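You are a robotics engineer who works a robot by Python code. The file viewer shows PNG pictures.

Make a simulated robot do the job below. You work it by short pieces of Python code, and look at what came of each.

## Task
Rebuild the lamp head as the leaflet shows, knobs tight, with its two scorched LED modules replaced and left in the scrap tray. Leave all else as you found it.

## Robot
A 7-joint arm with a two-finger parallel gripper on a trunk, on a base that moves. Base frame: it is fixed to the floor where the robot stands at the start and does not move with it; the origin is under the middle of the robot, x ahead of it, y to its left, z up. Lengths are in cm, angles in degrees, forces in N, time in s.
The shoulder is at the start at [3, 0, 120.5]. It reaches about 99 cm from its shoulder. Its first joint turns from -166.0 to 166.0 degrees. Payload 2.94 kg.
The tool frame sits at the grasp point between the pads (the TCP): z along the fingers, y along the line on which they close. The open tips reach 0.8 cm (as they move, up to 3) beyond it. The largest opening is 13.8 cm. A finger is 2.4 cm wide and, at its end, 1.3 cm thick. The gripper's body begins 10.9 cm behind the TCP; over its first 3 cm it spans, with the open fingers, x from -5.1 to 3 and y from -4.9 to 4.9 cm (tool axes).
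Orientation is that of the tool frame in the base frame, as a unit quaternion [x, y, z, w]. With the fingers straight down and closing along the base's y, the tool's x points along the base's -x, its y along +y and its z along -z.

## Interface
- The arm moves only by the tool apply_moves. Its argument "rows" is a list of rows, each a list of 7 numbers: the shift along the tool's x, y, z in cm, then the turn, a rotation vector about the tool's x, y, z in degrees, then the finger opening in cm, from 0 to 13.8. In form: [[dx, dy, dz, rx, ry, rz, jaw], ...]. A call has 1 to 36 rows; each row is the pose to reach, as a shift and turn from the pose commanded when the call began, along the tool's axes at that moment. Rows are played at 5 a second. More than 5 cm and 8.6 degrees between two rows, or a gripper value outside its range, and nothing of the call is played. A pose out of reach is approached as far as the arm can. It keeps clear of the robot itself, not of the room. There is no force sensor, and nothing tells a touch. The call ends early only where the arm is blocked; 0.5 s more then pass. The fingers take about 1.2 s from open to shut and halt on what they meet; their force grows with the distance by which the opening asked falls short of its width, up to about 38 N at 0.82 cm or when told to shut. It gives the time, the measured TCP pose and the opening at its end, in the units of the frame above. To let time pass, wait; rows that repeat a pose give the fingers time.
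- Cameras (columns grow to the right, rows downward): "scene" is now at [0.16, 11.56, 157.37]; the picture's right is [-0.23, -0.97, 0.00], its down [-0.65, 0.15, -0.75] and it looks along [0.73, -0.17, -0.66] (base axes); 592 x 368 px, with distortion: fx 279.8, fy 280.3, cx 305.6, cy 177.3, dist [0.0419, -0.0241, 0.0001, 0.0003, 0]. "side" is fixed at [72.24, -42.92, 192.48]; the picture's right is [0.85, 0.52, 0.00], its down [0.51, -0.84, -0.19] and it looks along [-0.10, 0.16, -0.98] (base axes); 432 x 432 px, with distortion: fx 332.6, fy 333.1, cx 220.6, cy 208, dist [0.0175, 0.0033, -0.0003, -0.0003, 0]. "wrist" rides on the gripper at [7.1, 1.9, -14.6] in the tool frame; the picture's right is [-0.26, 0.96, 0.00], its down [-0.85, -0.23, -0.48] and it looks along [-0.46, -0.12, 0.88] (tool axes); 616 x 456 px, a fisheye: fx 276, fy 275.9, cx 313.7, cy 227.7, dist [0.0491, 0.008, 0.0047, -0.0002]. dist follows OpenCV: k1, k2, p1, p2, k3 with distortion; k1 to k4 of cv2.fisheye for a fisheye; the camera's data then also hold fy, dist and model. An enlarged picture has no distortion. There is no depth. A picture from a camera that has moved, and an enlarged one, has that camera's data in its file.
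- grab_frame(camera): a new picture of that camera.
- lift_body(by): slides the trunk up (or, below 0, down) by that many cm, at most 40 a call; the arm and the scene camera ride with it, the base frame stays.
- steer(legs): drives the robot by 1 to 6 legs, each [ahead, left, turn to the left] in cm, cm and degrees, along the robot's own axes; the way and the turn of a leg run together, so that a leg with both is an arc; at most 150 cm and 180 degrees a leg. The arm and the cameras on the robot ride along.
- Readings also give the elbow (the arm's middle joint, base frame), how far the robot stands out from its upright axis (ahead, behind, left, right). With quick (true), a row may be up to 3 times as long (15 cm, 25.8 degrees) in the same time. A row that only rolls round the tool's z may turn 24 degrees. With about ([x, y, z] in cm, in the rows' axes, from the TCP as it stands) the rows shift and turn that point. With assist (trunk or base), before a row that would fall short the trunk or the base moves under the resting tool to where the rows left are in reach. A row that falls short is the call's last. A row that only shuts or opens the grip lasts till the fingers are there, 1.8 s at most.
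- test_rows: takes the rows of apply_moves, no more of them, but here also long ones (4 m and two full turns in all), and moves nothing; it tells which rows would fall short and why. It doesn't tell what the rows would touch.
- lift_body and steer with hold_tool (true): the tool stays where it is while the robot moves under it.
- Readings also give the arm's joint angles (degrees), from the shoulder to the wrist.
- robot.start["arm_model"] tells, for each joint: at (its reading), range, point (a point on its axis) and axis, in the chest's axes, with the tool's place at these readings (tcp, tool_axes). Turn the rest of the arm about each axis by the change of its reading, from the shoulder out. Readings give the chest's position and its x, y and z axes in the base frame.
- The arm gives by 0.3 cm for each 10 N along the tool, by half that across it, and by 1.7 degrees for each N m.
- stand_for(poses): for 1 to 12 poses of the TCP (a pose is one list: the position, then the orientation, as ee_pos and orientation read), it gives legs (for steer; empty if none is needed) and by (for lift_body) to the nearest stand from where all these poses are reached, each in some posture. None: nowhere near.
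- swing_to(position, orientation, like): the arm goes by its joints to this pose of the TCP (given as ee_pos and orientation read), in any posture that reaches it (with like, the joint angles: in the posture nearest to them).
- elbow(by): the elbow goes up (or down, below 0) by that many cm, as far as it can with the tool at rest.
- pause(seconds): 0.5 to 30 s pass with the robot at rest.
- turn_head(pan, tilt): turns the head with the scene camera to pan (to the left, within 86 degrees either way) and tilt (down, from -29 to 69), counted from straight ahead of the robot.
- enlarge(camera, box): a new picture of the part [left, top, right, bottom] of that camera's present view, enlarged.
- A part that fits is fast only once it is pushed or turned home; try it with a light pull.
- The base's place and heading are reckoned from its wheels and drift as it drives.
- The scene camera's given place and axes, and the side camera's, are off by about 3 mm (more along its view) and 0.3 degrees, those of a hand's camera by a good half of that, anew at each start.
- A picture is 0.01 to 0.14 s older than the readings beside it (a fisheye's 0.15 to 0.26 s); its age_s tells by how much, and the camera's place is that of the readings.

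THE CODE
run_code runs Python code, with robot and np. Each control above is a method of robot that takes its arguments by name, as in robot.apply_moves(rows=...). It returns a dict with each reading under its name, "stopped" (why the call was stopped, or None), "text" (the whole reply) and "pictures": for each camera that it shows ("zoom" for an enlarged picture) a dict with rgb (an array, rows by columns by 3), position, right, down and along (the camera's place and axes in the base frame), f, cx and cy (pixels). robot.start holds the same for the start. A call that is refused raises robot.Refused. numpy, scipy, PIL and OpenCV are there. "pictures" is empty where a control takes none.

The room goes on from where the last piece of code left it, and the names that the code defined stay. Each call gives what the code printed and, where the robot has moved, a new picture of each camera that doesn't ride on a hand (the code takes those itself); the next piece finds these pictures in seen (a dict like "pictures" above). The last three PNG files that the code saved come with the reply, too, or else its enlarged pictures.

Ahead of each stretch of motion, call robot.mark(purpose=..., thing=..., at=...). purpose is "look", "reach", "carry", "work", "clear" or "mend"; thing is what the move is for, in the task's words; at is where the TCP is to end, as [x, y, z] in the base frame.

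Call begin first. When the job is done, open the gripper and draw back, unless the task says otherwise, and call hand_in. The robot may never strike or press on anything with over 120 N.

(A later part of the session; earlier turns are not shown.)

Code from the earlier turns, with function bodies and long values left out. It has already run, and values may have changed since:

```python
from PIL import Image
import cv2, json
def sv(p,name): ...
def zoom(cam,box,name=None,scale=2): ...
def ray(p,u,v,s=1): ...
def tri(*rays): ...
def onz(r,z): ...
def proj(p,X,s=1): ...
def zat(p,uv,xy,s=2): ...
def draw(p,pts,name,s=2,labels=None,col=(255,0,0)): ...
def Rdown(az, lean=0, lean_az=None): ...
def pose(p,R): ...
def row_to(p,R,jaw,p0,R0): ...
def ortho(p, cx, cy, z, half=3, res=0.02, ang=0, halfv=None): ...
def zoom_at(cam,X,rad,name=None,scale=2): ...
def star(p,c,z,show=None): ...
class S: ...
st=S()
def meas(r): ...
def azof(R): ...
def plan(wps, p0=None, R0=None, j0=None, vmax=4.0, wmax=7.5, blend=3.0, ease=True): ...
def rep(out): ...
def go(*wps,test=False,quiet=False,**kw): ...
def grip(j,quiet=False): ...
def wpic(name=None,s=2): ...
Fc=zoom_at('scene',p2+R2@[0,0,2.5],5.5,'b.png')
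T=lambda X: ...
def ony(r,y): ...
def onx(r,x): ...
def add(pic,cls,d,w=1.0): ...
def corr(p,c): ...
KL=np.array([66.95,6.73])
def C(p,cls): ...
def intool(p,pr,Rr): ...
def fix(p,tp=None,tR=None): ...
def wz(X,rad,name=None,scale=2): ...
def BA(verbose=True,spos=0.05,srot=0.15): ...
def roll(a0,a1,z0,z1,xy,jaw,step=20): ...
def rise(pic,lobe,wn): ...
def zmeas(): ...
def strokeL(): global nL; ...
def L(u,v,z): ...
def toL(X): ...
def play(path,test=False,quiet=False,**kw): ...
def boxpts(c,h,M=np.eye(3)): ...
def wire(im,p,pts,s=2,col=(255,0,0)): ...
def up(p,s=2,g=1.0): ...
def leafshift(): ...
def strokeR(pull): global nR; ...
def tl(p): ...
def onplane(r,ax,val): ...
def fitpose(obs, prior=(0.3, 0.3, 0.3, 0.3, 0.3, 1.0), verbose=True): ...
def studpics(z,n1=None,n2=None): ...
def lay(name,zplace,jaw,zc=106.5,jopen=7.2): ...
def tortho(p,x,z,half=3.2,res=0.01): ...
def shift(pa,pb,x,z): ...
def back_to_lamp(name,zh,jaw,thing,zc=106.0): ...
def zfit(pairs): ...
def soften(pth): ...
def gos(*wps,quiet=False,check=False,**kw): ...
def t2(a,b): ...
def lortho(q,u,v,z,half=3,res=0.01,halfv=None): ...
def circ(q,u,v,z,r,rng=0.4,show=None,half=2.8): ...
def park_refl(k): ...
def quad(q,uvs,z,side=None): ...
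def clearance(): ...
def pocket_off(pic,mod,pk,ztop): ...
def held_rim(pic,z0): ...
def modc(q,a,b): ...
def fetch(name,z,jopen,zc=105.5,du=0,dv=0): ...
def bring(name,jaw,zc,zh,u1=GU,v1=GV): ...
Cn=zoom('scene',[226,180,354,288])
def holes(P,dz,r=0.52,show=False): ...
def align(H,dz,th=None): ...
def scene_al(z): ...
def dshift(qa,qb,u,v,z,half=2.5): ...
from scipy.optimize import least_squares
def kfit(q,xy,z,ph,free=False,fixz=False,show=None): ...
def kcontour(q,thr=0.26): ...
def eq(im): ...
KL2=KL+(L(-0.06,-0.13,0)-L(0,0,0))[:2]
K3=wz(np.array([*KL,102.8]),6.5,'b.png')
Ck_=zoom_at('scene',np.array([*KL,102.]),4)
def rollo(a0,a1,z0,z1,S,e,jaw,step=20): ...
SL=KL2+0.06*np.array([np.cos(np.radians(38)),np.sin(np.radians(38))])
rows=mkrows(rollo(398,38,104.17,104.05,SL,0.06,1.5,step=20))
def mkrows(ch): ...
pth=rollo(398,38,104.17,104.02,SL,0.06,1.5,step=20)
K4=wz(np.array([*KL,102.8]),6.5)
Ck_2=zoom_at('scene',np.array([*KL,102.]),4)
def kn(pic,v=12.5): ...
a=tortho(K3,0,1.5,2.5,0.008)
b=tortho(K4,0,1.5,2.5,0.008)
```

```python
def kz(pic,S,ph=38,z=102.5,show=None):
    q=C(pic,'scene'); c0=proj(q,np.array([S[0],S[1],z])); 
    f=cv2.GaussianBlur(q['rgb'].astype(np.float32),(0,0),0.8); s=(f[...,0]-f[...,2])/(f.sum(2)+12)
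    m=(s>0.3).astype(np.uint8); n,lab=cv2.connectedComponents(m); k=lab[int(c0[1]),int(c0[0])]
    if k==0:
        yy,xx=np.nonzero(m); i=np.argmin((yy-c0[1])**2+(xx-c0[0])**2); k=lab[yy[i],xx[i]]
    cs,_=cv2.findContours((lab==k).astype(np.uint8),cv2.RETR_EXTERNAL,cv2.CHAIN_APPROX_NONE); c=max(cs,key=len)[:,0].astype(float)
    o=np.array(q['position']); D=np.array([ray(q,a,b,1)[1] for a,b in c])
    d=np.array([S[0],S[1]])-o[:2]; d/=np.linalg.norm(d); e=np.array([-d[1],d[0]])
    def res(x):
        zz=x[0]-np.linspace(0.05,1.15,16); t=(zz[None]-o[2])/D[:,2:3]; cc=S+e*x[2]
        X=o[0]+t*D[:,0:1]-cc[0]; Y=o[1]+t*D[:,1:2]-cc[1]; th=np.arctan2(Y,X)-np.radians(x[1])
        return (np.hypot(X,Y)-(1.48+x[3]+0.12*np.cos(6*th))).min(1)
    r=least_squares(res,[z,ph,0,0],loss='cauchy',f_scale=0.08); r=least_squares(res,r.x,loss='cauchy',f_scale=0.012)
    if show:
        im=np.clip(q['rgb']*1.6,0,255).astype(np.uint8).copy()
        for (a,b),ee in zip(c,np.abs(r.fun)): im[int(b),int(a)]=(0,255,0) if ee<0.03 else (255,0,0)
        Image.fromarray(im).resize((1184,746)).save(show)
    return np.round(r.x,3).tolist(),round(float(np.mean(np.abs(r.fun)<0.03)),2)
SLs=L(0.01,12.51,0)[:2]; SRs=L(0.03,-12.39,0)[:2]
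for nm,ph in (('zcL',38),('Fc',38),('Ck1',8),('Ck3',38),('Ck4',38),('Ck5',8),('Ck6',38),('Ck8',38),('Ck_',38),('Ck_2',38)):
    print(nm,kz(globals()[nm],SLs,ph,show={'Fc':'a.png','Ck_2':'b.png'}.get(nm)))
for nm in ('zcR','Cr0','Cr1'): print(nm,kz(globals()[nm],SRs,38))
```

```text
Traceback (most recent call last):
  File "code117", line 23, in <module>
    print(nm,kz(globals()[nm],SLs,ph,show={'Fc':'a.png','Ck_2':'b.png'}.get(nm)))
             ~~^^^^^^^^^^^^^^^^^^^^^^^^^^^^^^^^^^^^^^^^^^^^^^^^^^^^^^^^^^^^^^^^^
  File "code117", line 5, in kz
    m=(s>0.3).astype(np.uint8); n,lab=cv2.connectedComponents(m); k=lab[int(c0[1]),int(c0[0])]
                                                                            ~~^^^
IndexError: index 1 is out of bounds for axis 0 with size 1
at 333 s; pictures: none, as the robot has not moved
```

```python
_proj=proj
def kz(pic,S,ph=38,z=102.5,show=None):
    q=C(pic,'scene'); c0=np.ravel(proj(q,np.array([S[0],S[1],z])))
    f=cv2.GaussianBlur(q['rgb'].astype(np.float32),(0,0),0.8); s=(f[...,0]-f[...,2])/(f.sum(2)+12)
    m=(s>0.3).astype(np.uint8); n,lab=cv2.connectedComponents(m); k=lab[int(c0[1]),int(c0[0])]
    if k==0:
        yy,xx=np.nonzero(m); i=np.argmin((yy-c0[1])**2+(xx-c0[0])**2); k=lab[yy[i],xx[i]]
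    cs,_=cv2.findContours((lab==k).astype(np.uint8),cv2.RETR_EXTERNAL,cv2.CHAIN_APPROX_NONE); c=max(cs,key=len)[:,0].astype(float)
    o=np.array(q['position']); D=np.array([ray(q,a,b,1)[1] for a,b in c])
    d=np.array([S[0],S[1]])-o[:2]; d/=np.linalg.norm(d); e=np.array([-d[1],d[0]])
    def res(x):
        zz=x[0]-np.linspace(0.05,1.15,16); t=(zz[None]-o[2])/D[:,2:3]; cc=S+e*x[2]
        X=o[0]+t*D[:,0:1]-cc[0]; Y=o[1]+t*D[:,1:2]-cc[1]; th=np.arctan2(Y,X)-np.radians(x[1])
        return (np.hypot(X,Y)-(1.48+x[3]+0.12*np.cos(6*th))).min(1)
    r=least_squares(res,[z,ph,0,0],loss='cauchy',f_scale=0.08); r=least_squares(res,r.x,loss='cauchy',f_scale=0.012)
    if show:
        im=np.clip(q['rgb']*1.6,0,255).astype(np.uint8).copy()
        for (a,b),ee in zip(c,np.abs(r.fun)): im[int(b),int(a)]=(0,255,0) if ee<0.03 else (255,0,0)
        Image.fromarray(im).resize((1184,746)).save(show)
    return np.round(r.x,3).tolist(),round(float(np.mean(np.abs(r.fun)<0.03)),2)
for nm,ph in (('zcL',38),('Fc',38),('Ck1',8),('Ck3',38),('Ck4',38),('Ck5',8),('Ck6',38),('Ck8',38),('Ck_',38),('Ck_2',38)):
    try: print(nm,kz(globals()[nm],SLs,ph,show={'Fc':'a.png','Ck_2':'b.png'}.get(nm)))
    except Exception as ex: print(nm,ex)
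for nm in ('zcR','Cr0','Cr1'):
    try: print(nm,kz(globals()[nm],SRs,38))
    except Exception as ex: print(nm,ex)
```

```text
zcL ([102.393, 37.359, -0.039, -0.08], 0.6)
Fc ([102.342, 37.534, -0.025, -0.084], 0.48)
Ck1 ([102.402, 6.649, -0.045, -0.148], 0.4)
Ck3 ([102.445, 37.492, -0.015, -0.087], 0.54)
Ck4 ([102.467, 36.867, -0.049, -0.085], 0.47)
Ck5 ([102.52, 6.976, -0.015, -0.095], 0.82)
Ck6 ([102.567, 37.064, -0.04, -0.085], 0.42)
Ck8 ([102.696, 37.243, -0.047, -0.091], 0.49)
Ck_ ([102.786, 37.335, -0.026, -0.079], 0.52)
Ck_2 ([102.678, 37.988, -0.023, -0.081], 0.47)
zcR ([102.369, 37.85, -0.101, -0.077], 0.74)
Cr0 ([102.281, 38.604, -0.057, -0.128], 0.5)
Cr1 ([102.409, 32.486, 0.014, -0.184], 0.3)
at 333 s; pictures: a.png, b.png
```

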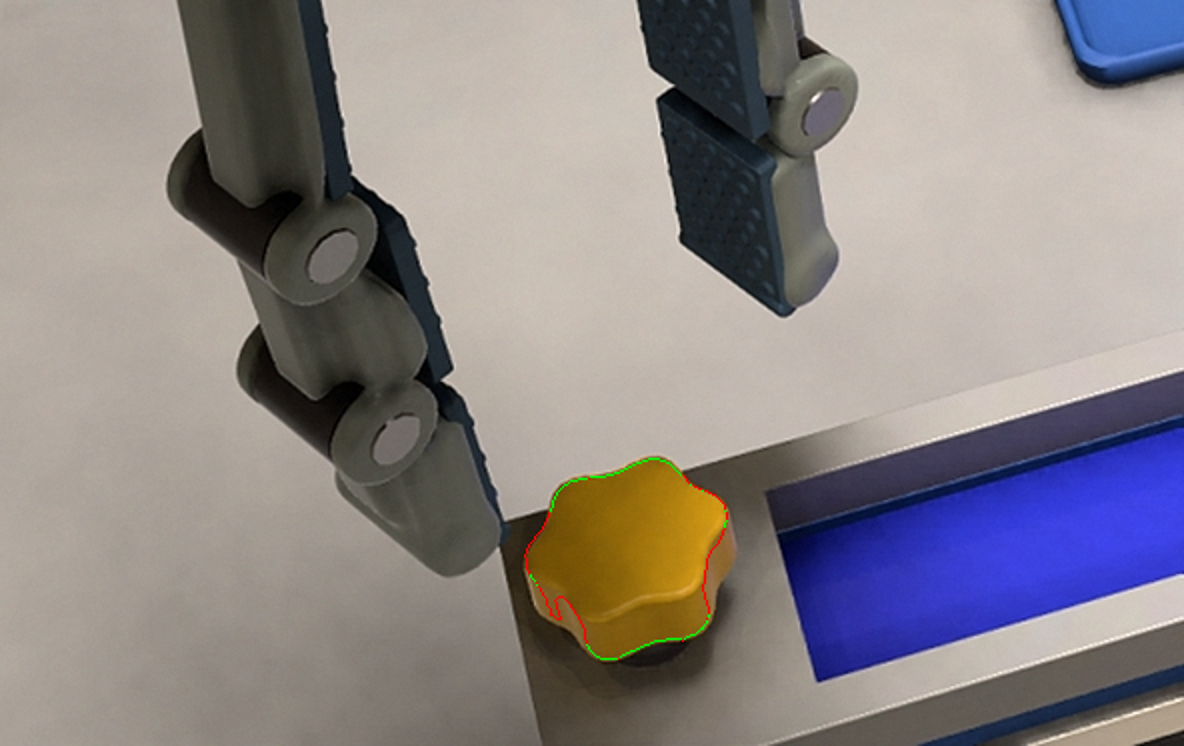

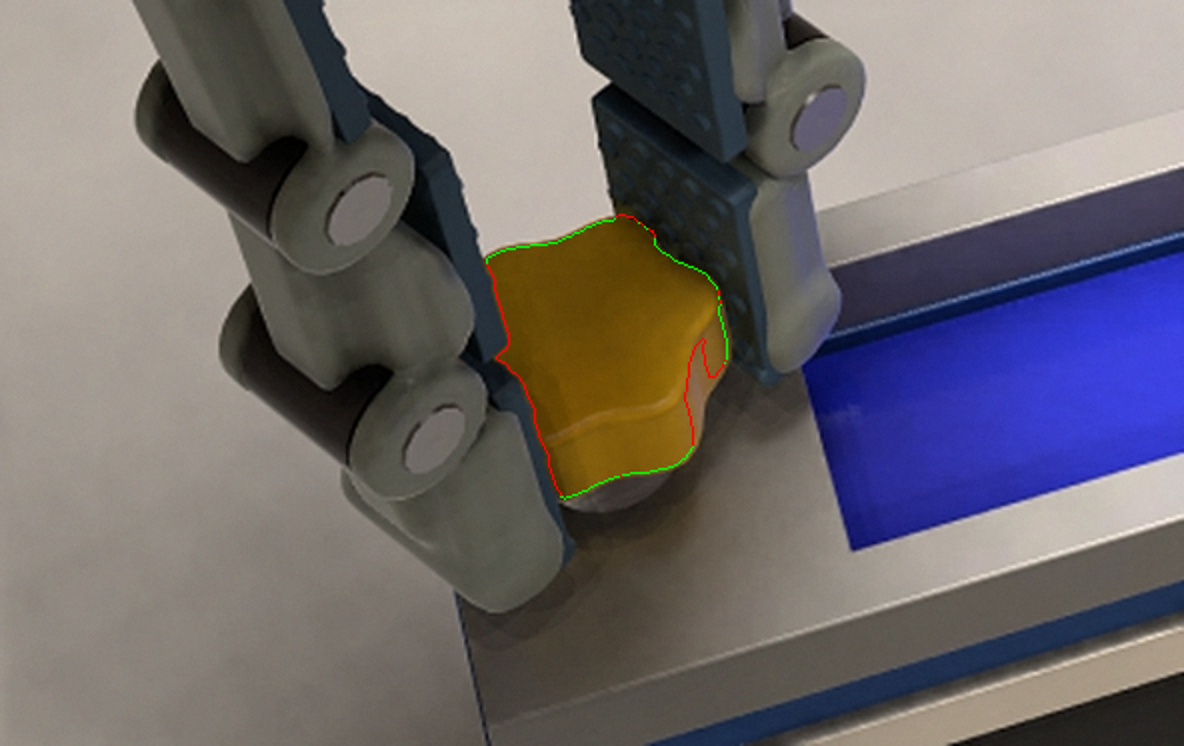

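```python
def stroke(S,a0,a1,z,step=20,back=23,jopen=4.4):
    a=azof(st.R)
    grip(jopen,quiet=True)
    pb=roll(a1 if abs((a-a1+180)%360-180)<1 else a,a0,st.p[2],z,S,jopen,back)
    assert play(pb,test=True); play(pb,quiet=True)
    grip(1.5,quiet=True); w=st.last['width']; assert 2.7<w<3.0,w
    pf=roll(a0,a1,z,z-0.125*(a0-a1)/360,S,1.5,step)
    assert play(pf,test=True); play(pf)
SL2=np.array([66.94,6.66])
robot.mark(purpose='work',thing='left knob',at=[*SL2,103.85])
for z in (104.08,103.96):
    stroke(SL2,398,38,z)
    P=zoom_at('scene',np.array([*KL,102.]),4,'c.png'); r=kz(P,SLs,38); print(r,zmeas()-st.p[2])
    if st.last['width']>2.97 or abs(r[0][1]-38)>2.5 or r[0][0]<102.47: break
K5=wz(np.array([*KL,102.4]),6.5,'a.png')
```

```text
every row is in reach
every row is in reach
t 343.0 tcp [ 66.98   6.91 103.94] err [ 0.04  0.25 -0.02] az 38.2 roterr [0.11 0.04 0.17] w 2.85 q [-14.8, 21.6, 9.9, 112.3, -4.9, 46.5, 169.3] chest [23.65, -10.59, 120.49]
([102.555, 37.406, -0.01, -0.081], 0.47) -0.0799999999999983
every row is in reach
every row is in reach
t 353.3 tcp [ 66.99   6.84 103.79] err [ 0.05  0.18 -0.04] az 37.9 roterr [ 0.11  0.04 -0.08] w 2.9 q [-16.4, 21.6, 7.9, 112.3, -3.9, 46.2, 168.6] chest [23.61, -10.6, 120.54]
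([102.424, 38.141, -0.015, -0.079], 0.45) -0.024999999999977263
at 353 s; pictures: scene, side, c.png, a.png
```

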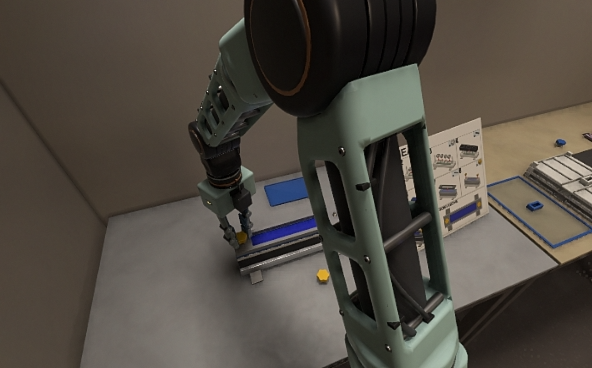

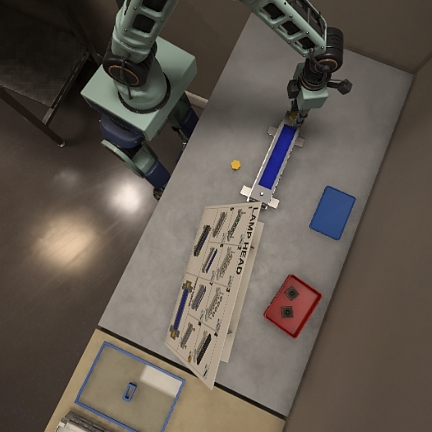

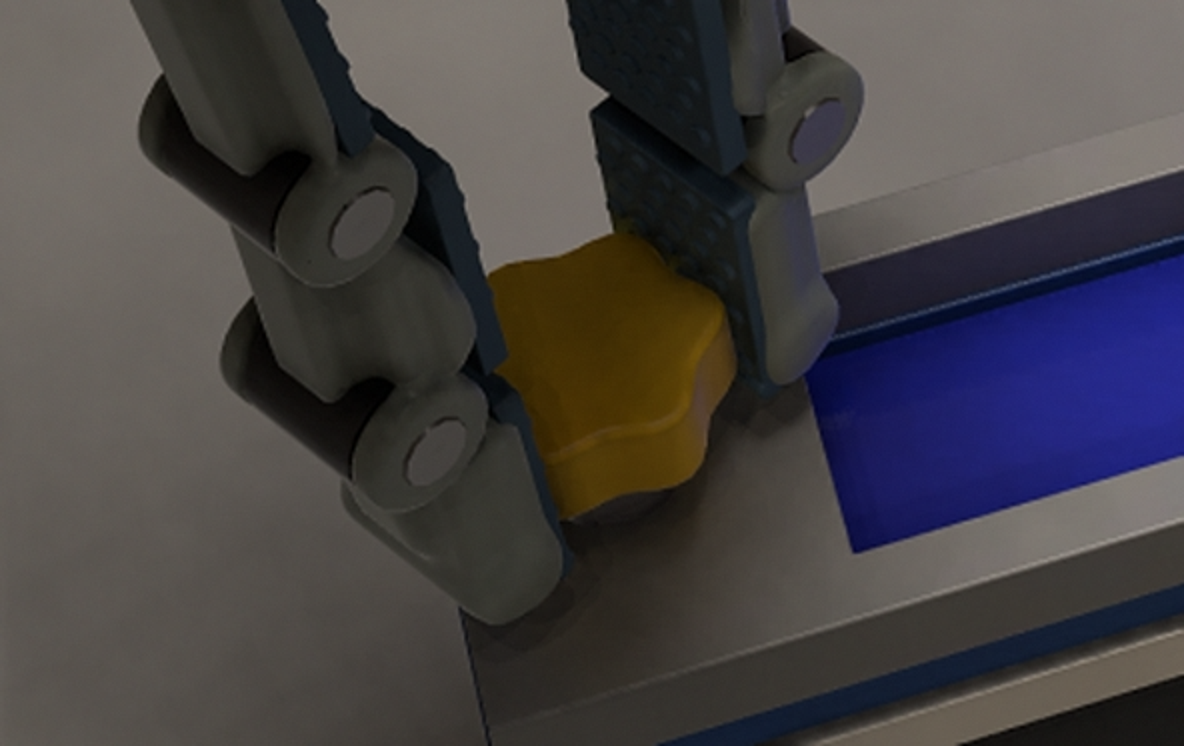

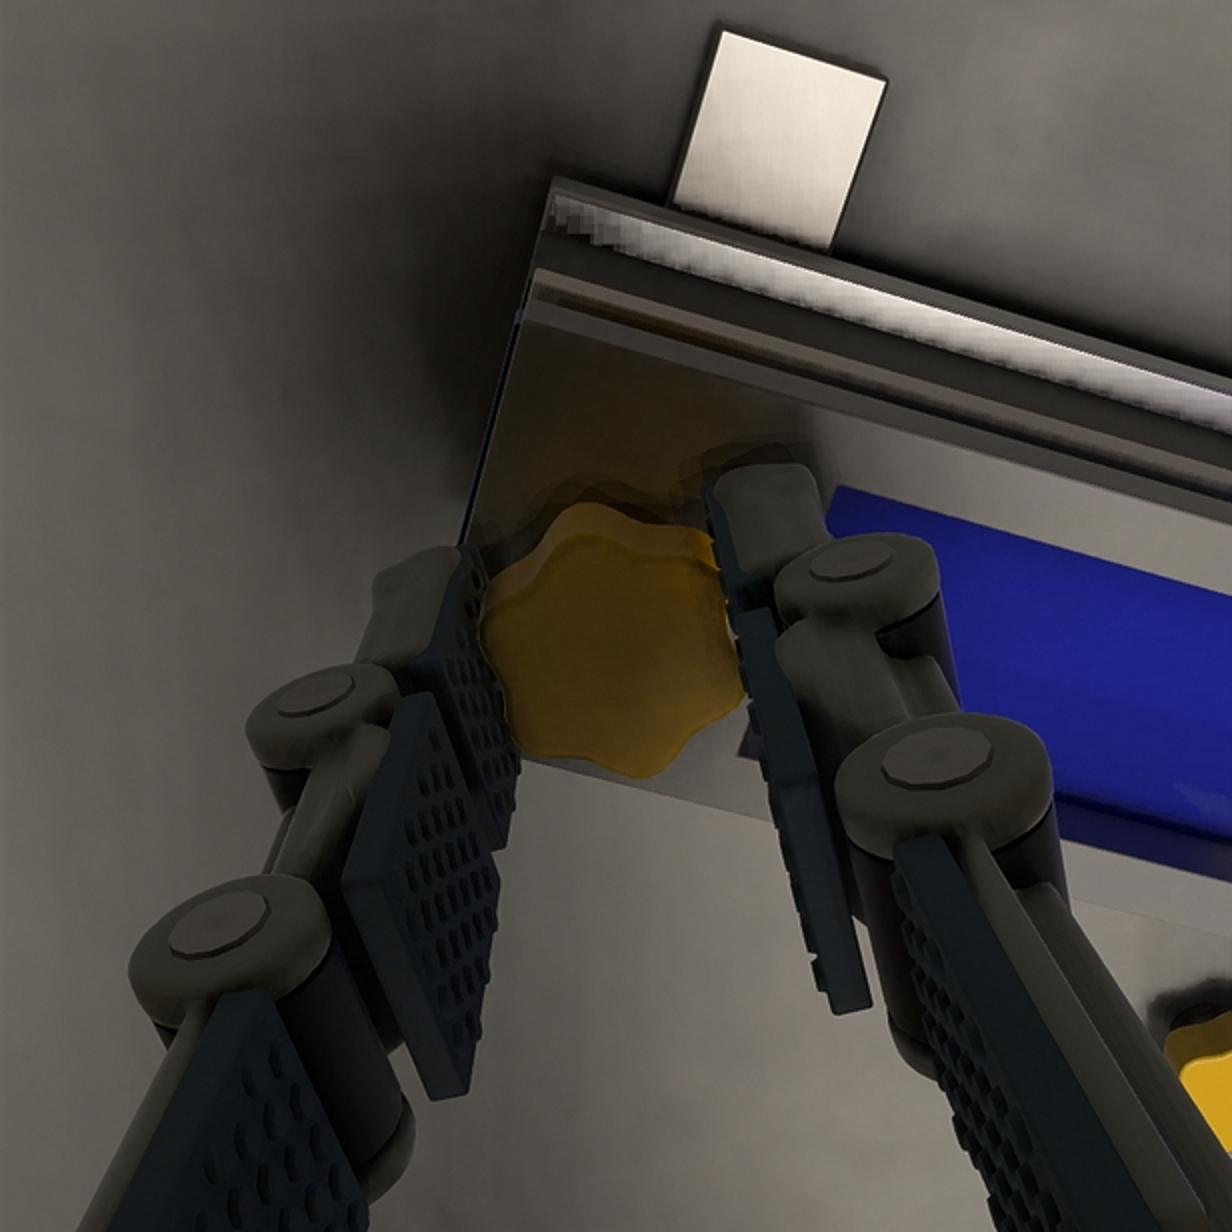

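```python
def kstate(S,name=None):
    p,Rm=meas(st.last); a=azof(st.R); lagh=(azof(Rm)-a+180)%360-180
    W=wz(np.array([*S,102.3]),3.2,name); r=kfit(C(W,'wrist'),S,102.3,a,fixz=True)
    return dict(az=round(a,1),handlag=round(lagh,2),knoblag=round(float((r[0][3]-a+30)%60-30),2),w=st.last['width'],dz=round(p[2]-st.p[2],2))
z=103.84
robot.mark(purpose='work',thing='left knob',at=[*SL2,103.75])
grip(4.4,quiet=True)
pb=roll(38,398,st.p[2],z,SL2,4.4,23); assert play(pb,test=True); play(pb,quiet=True)
grip(1.5,quiet=True); print(kstate(SL2))
zf=lambda a: z-0.125*(398-a)/360
play(roll(398,208,z,zf(208),SL2,1.5,20),quiet=True); s=kstate(SL2,'a.png'); print(s)
a=208
while abs(s['knoblag'])<2.0 and s['handlag']<0.9 and a>120:
    play(roll(a,a-20,zf(a),zf(a-20),SL2,1.5,12),quiet=True); a-=20; s=kstate(SL2,'a.png'); print(s)
P=zoom_at('scene',np.array([*KL,102.]),4,'c.png'); print(kz(P,SLs,a%60))
```

```text
every row is in reach
{'az': np.float64(38.0), 'handlag': np.float64(0.28), 'knoblag': -0.72, 'w': 2.9, 'dz': np.float64(-0.03)}
{'az': np.float64(208.0), 'handlag': np.float64(0.02), 'knoblag': -0.88, 'w': 2.9, 'dz': np.float64(0.01)}
{'az': np.float64(188.0), 'handlag': np.float64(0.26), 'knoblag': -0.79, 'w': 2.9, 'dz': np.float64(0.0)}
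{'az': np.float64(168.0), 'handlag': np.float64(-0.06), 'knoblag': -0.65, 'w': 2.9, 'dz': np.float64(-0.0)}
{'az': np.float64(148.0), 'handlag': np.float64(0.09), 'knoblag': 0.38, 'w': 2.9, 'dz': np.float64(0.01)}
{'az': np.float64(128.0), 'handlag': np.float64(0.05), 'knoblag': -1.02, 'w': 2.9, 'dz': np.float64(0.07)}
{'az': np.float64(108.0), 'handlag': np.float64(-0.02), 'knoblag': -1.02, 'w': 2.9, 'dz': np.float64(0.07)}
([102.42, 49.48, -0.085, -0.003], 0.43)
at 365 s; pictures: scene, side, a.png, c.png
```

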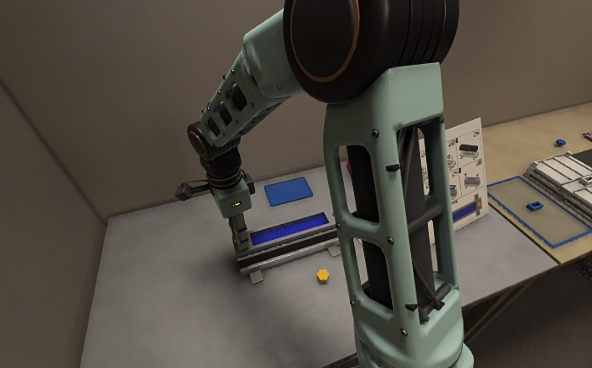

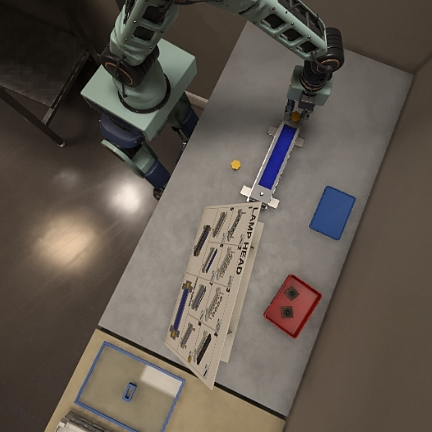

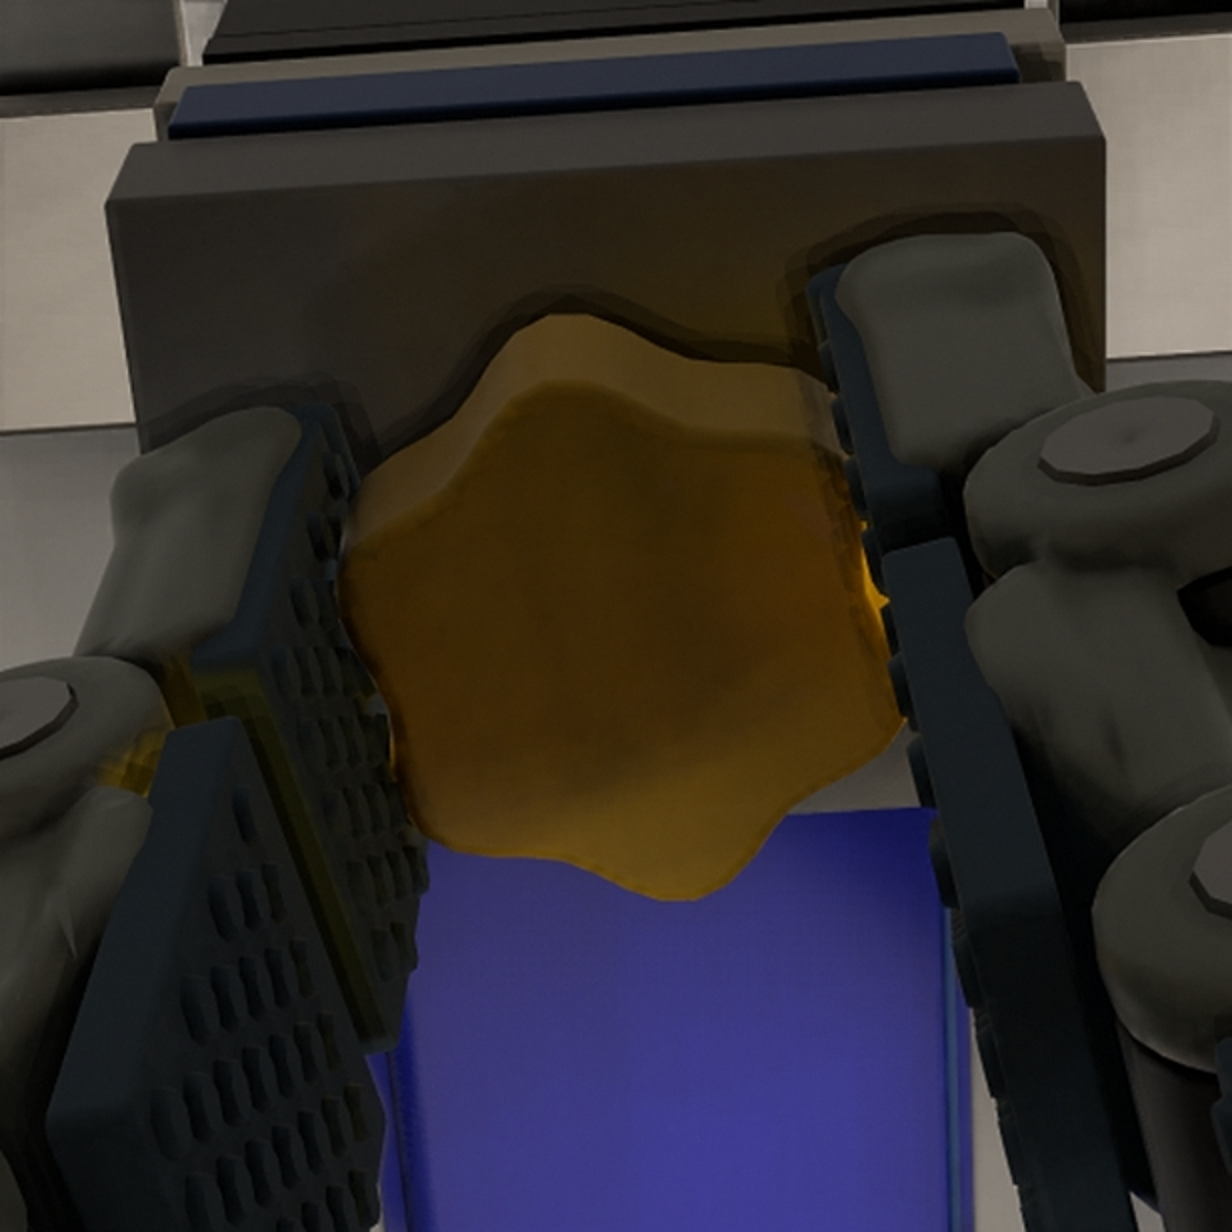

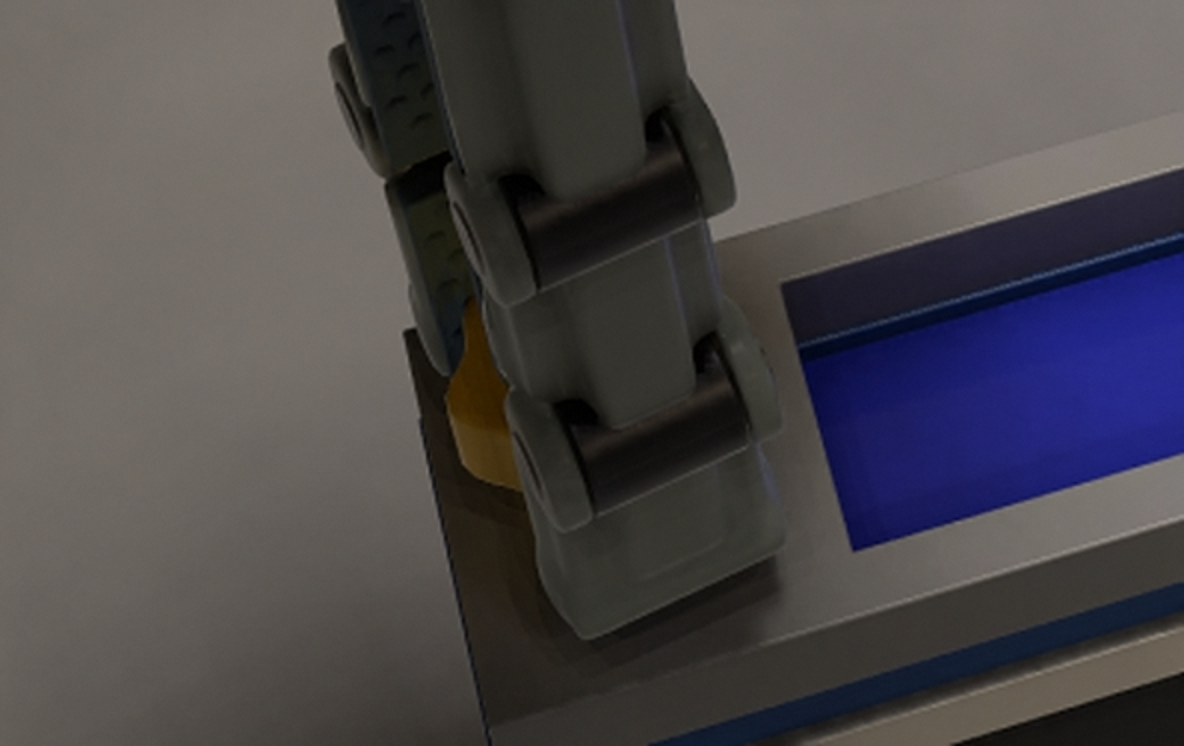

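```python
for an in (85,61,38):
    play(roll(a,an,zf(a),zf(an),SL2,1.5,14),quiet=True); a=an; s=kstate(SL2,'a.png'); print(s)
    if s['knoblag']>2.0 or s['handlag']>0.9: break
P=zoom_at('scene',np.array([*KL,102.]),4,'c.png'); print(kz(P,SLs,a%60))
Image.fromarray(np.hstack([kn(Fc),kn(P)])).save('b.png')
```

```text
{'az': np.float64(85.0), 'handlag': np.float64(0.22), 'knoblag': 0.24, 'w': 2.9, 'dz': np.float64(0.08)}
{'az': np.float64(61.0), 'handlag': np.float64(0.18), 'knoblag': -0.67, 'w': 2.9, 'dz': np.float64(0.08)}
{'az': np.float64(38.0), 'handlag': np.float64(0.43), 'knoblag': -0.57, 'w': 2.9, 'dz': np.float64(-0.15)}
([102.317, 38.06, -0.014, -0.081], 0.48)
at 369 s; pictures: scene, side, a.png, c.png, b.png
```

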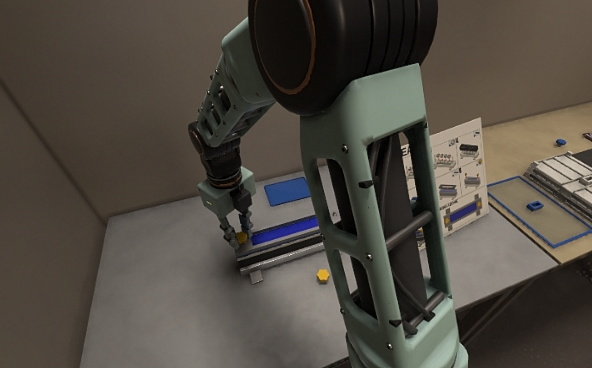

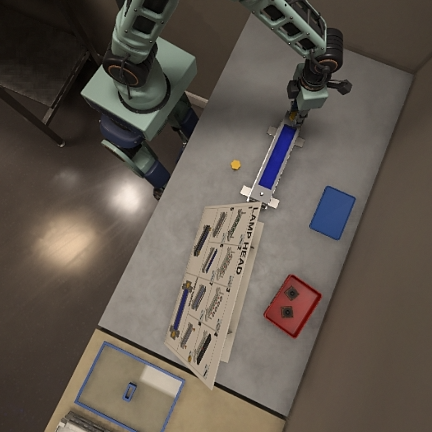

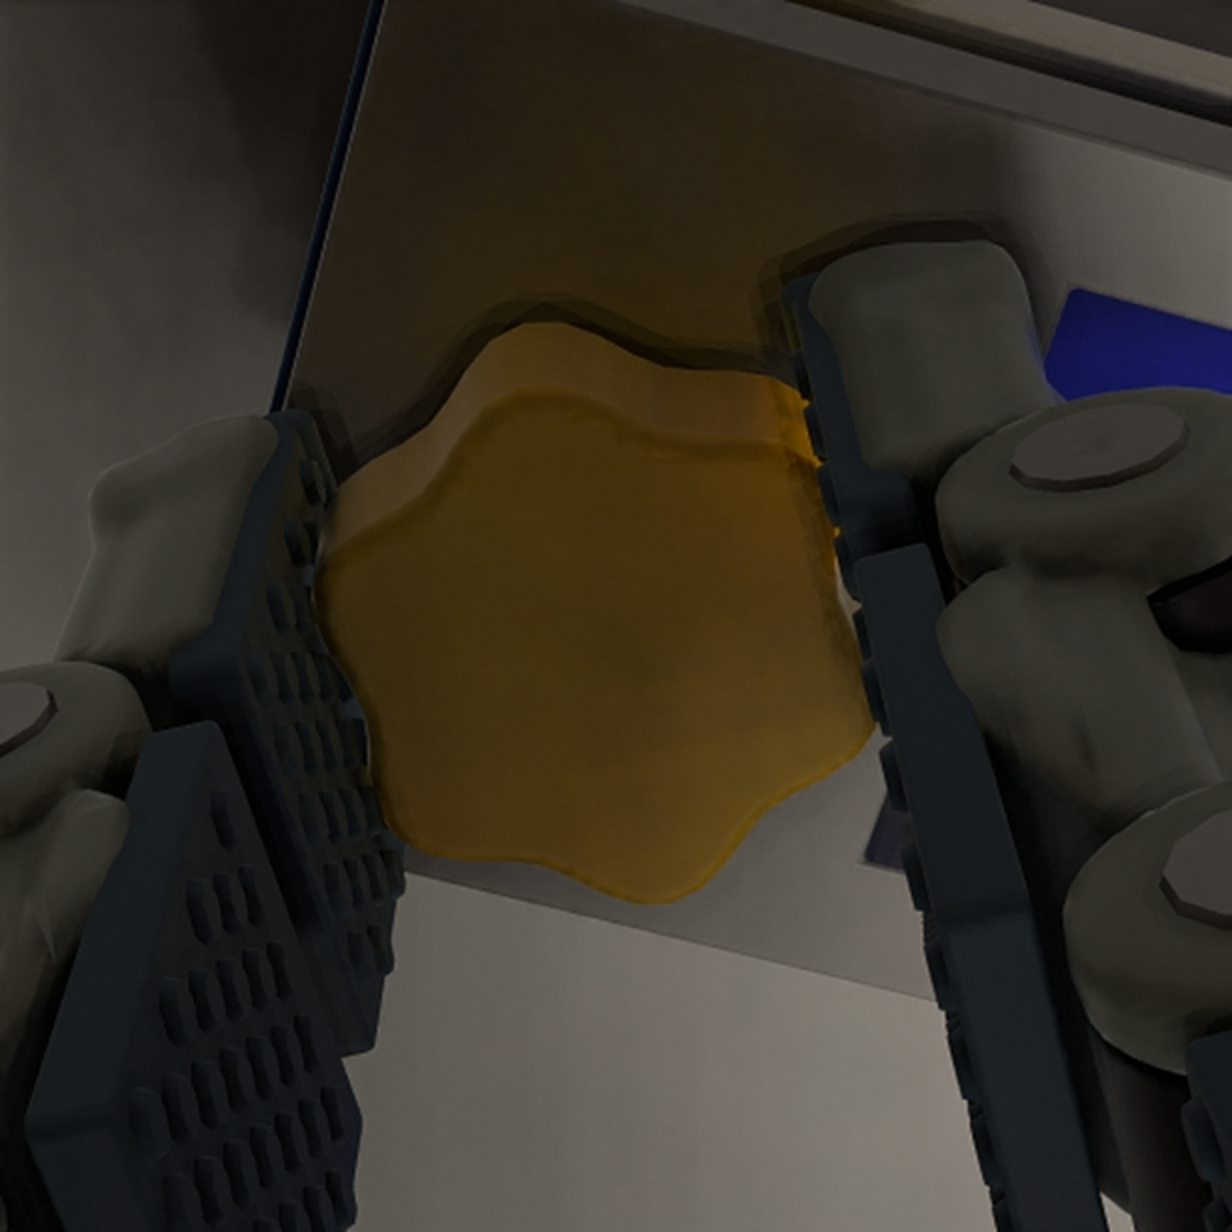

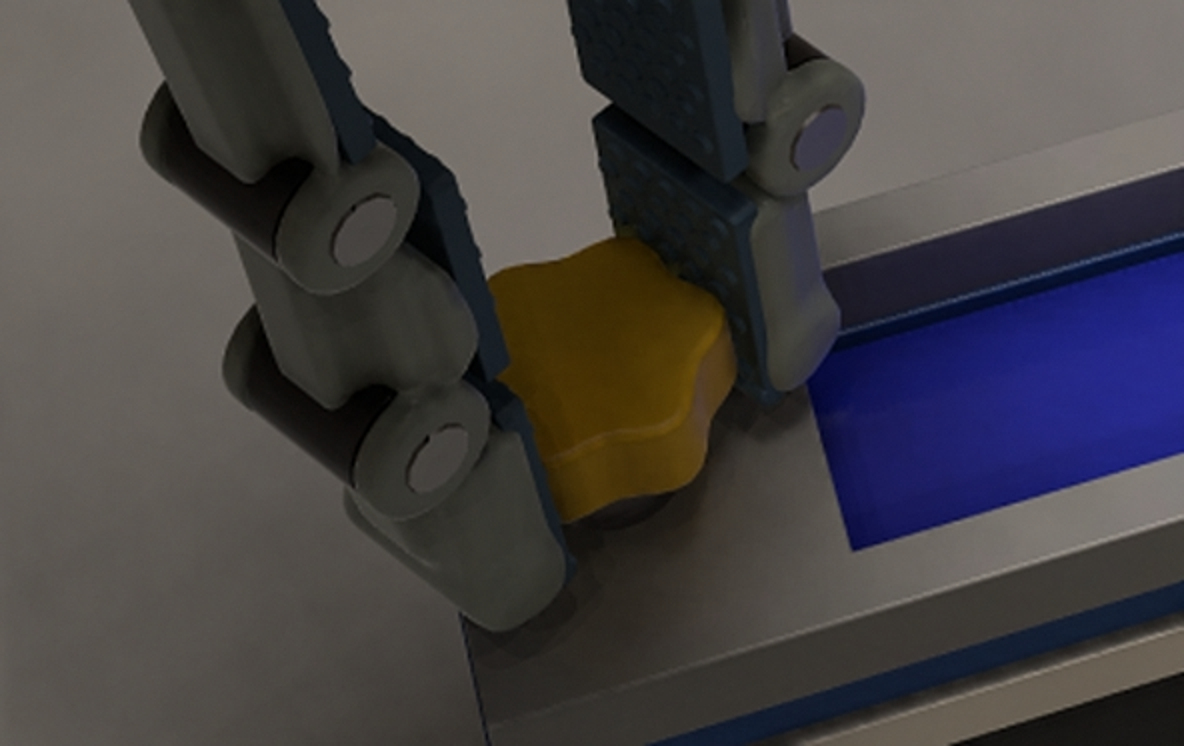

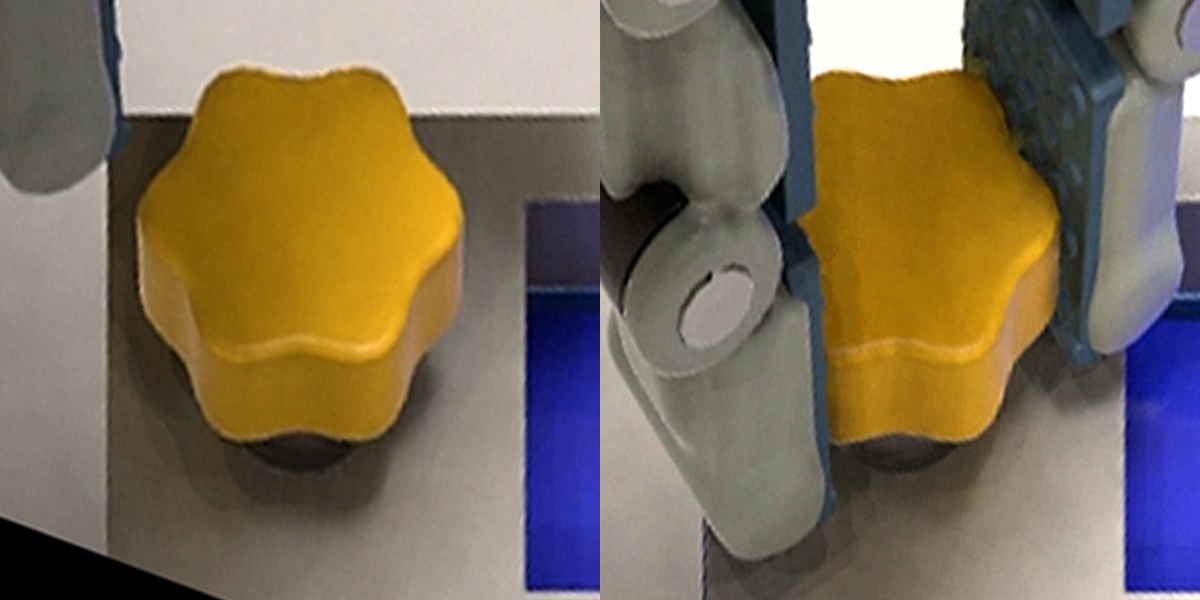

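```python
z=103.75
robot.mark(purpose='work',thing='left knob',at=[*SL2,103.72])
grip(4.4,quiet=True); print(kstate(SL2))
pb=roll(38,218,st.p[2],z,SL2,4.4,23); assert play(pb,test=True); play(pb,quiet=True)
grip(1.5,quiet=True); print(kstate(SL2))
zf=lambda a: z-0.125*(218-a)/360
a=218
while a>100:
    play(roll(a,a-15,zf(a),zf(a-15),SL2,1.5,10),quiet=True); a-=15; s=kstate(SL2,'a.png'); print(s)
    if s['knoblag']>1.8 or s['handlag']>0.9: break
```

```text
{'az': np.float64(38.0), 'handlag': np.float64(-0.08), 'knoblag': -0.54, 'w': 4.44, 'dz': np.float64(0.06)}
every row is in reach
{'az': np.float64(218.0), 'handlag': np.float64(0.17), 'knoblag': -0.89, 'w': 2.87, 'dz': np.float64(-0.02)}
{'az': np.float64(203.0), 'handlag': np.float64(0.07), 'knoblag': -0.37, 'w': 2.87, 'dz': np.float64(-0.01)}
{'az': np.float64(188.0), 'handlag': np.float64(0.95), 'knoblag': -0.39, 'w': 2.87, 'dz': np.float64(-0.02)}
at 376 s; pictures: scene, side, a.png
```

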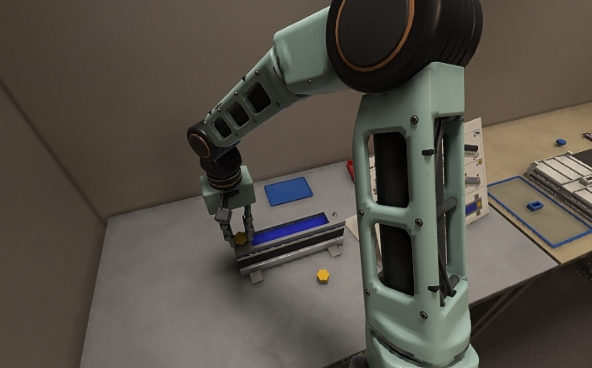

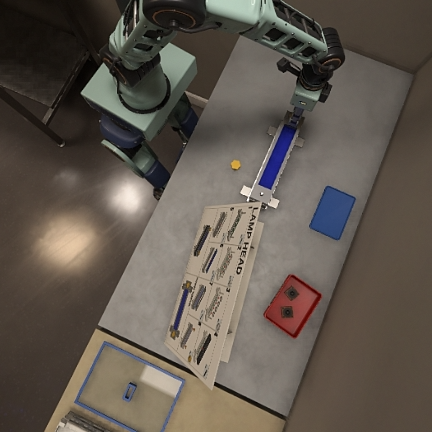

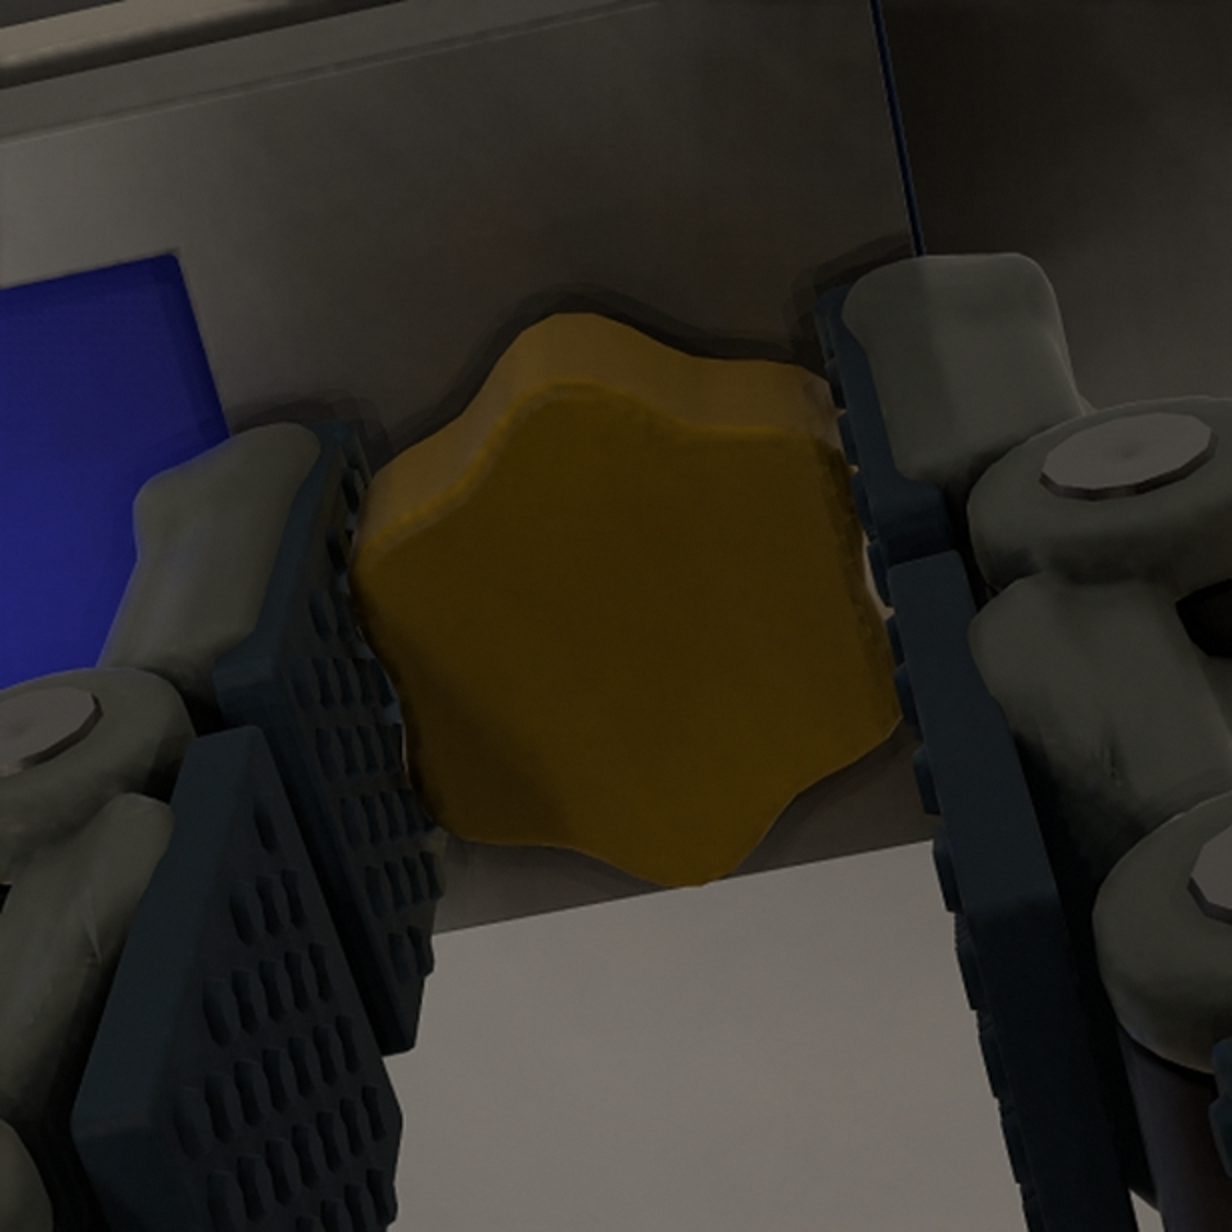

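```python
for k in range(4):
    play(roll(a,a-8,zf(a),zf(a-8),SL2,1.5,10),quiet=True); a-=8; s=kstate(SL2,'a.png'); print(s,st.last['joint angles'])
    if s['knoblag']>2.5 or s['handlag']>1.9: break
P=zoom('scene',[226,180,354,288],'c.png'); print(kz(P,SLs,a%60))
for uv in ((-5.5,10,90.2),(-5.5,-10,90.2)): print(dshift(C(Cn,'scene'),C(P,'scene'),*uv))
```

```text
{'az': np.float64(180.0), 'handlag': np.float64(1.03), 'knoblag': -0.17, 'w': 2.87, 'dz': np.float64(-0.02)} [9.7, 26.4, 40.1, 112.7, -22.7, 48.5, 41.8]
{'az': np.float64(172.0), 'handlag': np.float64(1.35), 'knoblag': 0.37, 'w': 2.87, 'dz': np.float64(-0.0)} [8.0, 25.8, 38.1, 112.7, -21.6, 48.2, 48.5]
{'az': np.float64(164.0), 'handlag': np.float64(1.75), 'knoblag': 1.43, 'w': 2.93, 'dz': np.float64(-0.0)} [6.5, 25.4, 36.1, 112.5, -20.3, 48.1, 55.1]
{'az': np.float64(156.0), 'handlag': np.float64(1.85), 'knoblag': 2.4, 'w': 2.93, 'dz': np.float64(0.01)} [4.9, 24.9, 34.1, 112.5, -19.0, 47.9, 61.9]
([102.394, 39.701, 0.136, -0.234], 0.3)
[0.01 0.01 0.91]
[0.   0.   0.94]
at 379 s; pictures: scene, side, a.png, c.png
```

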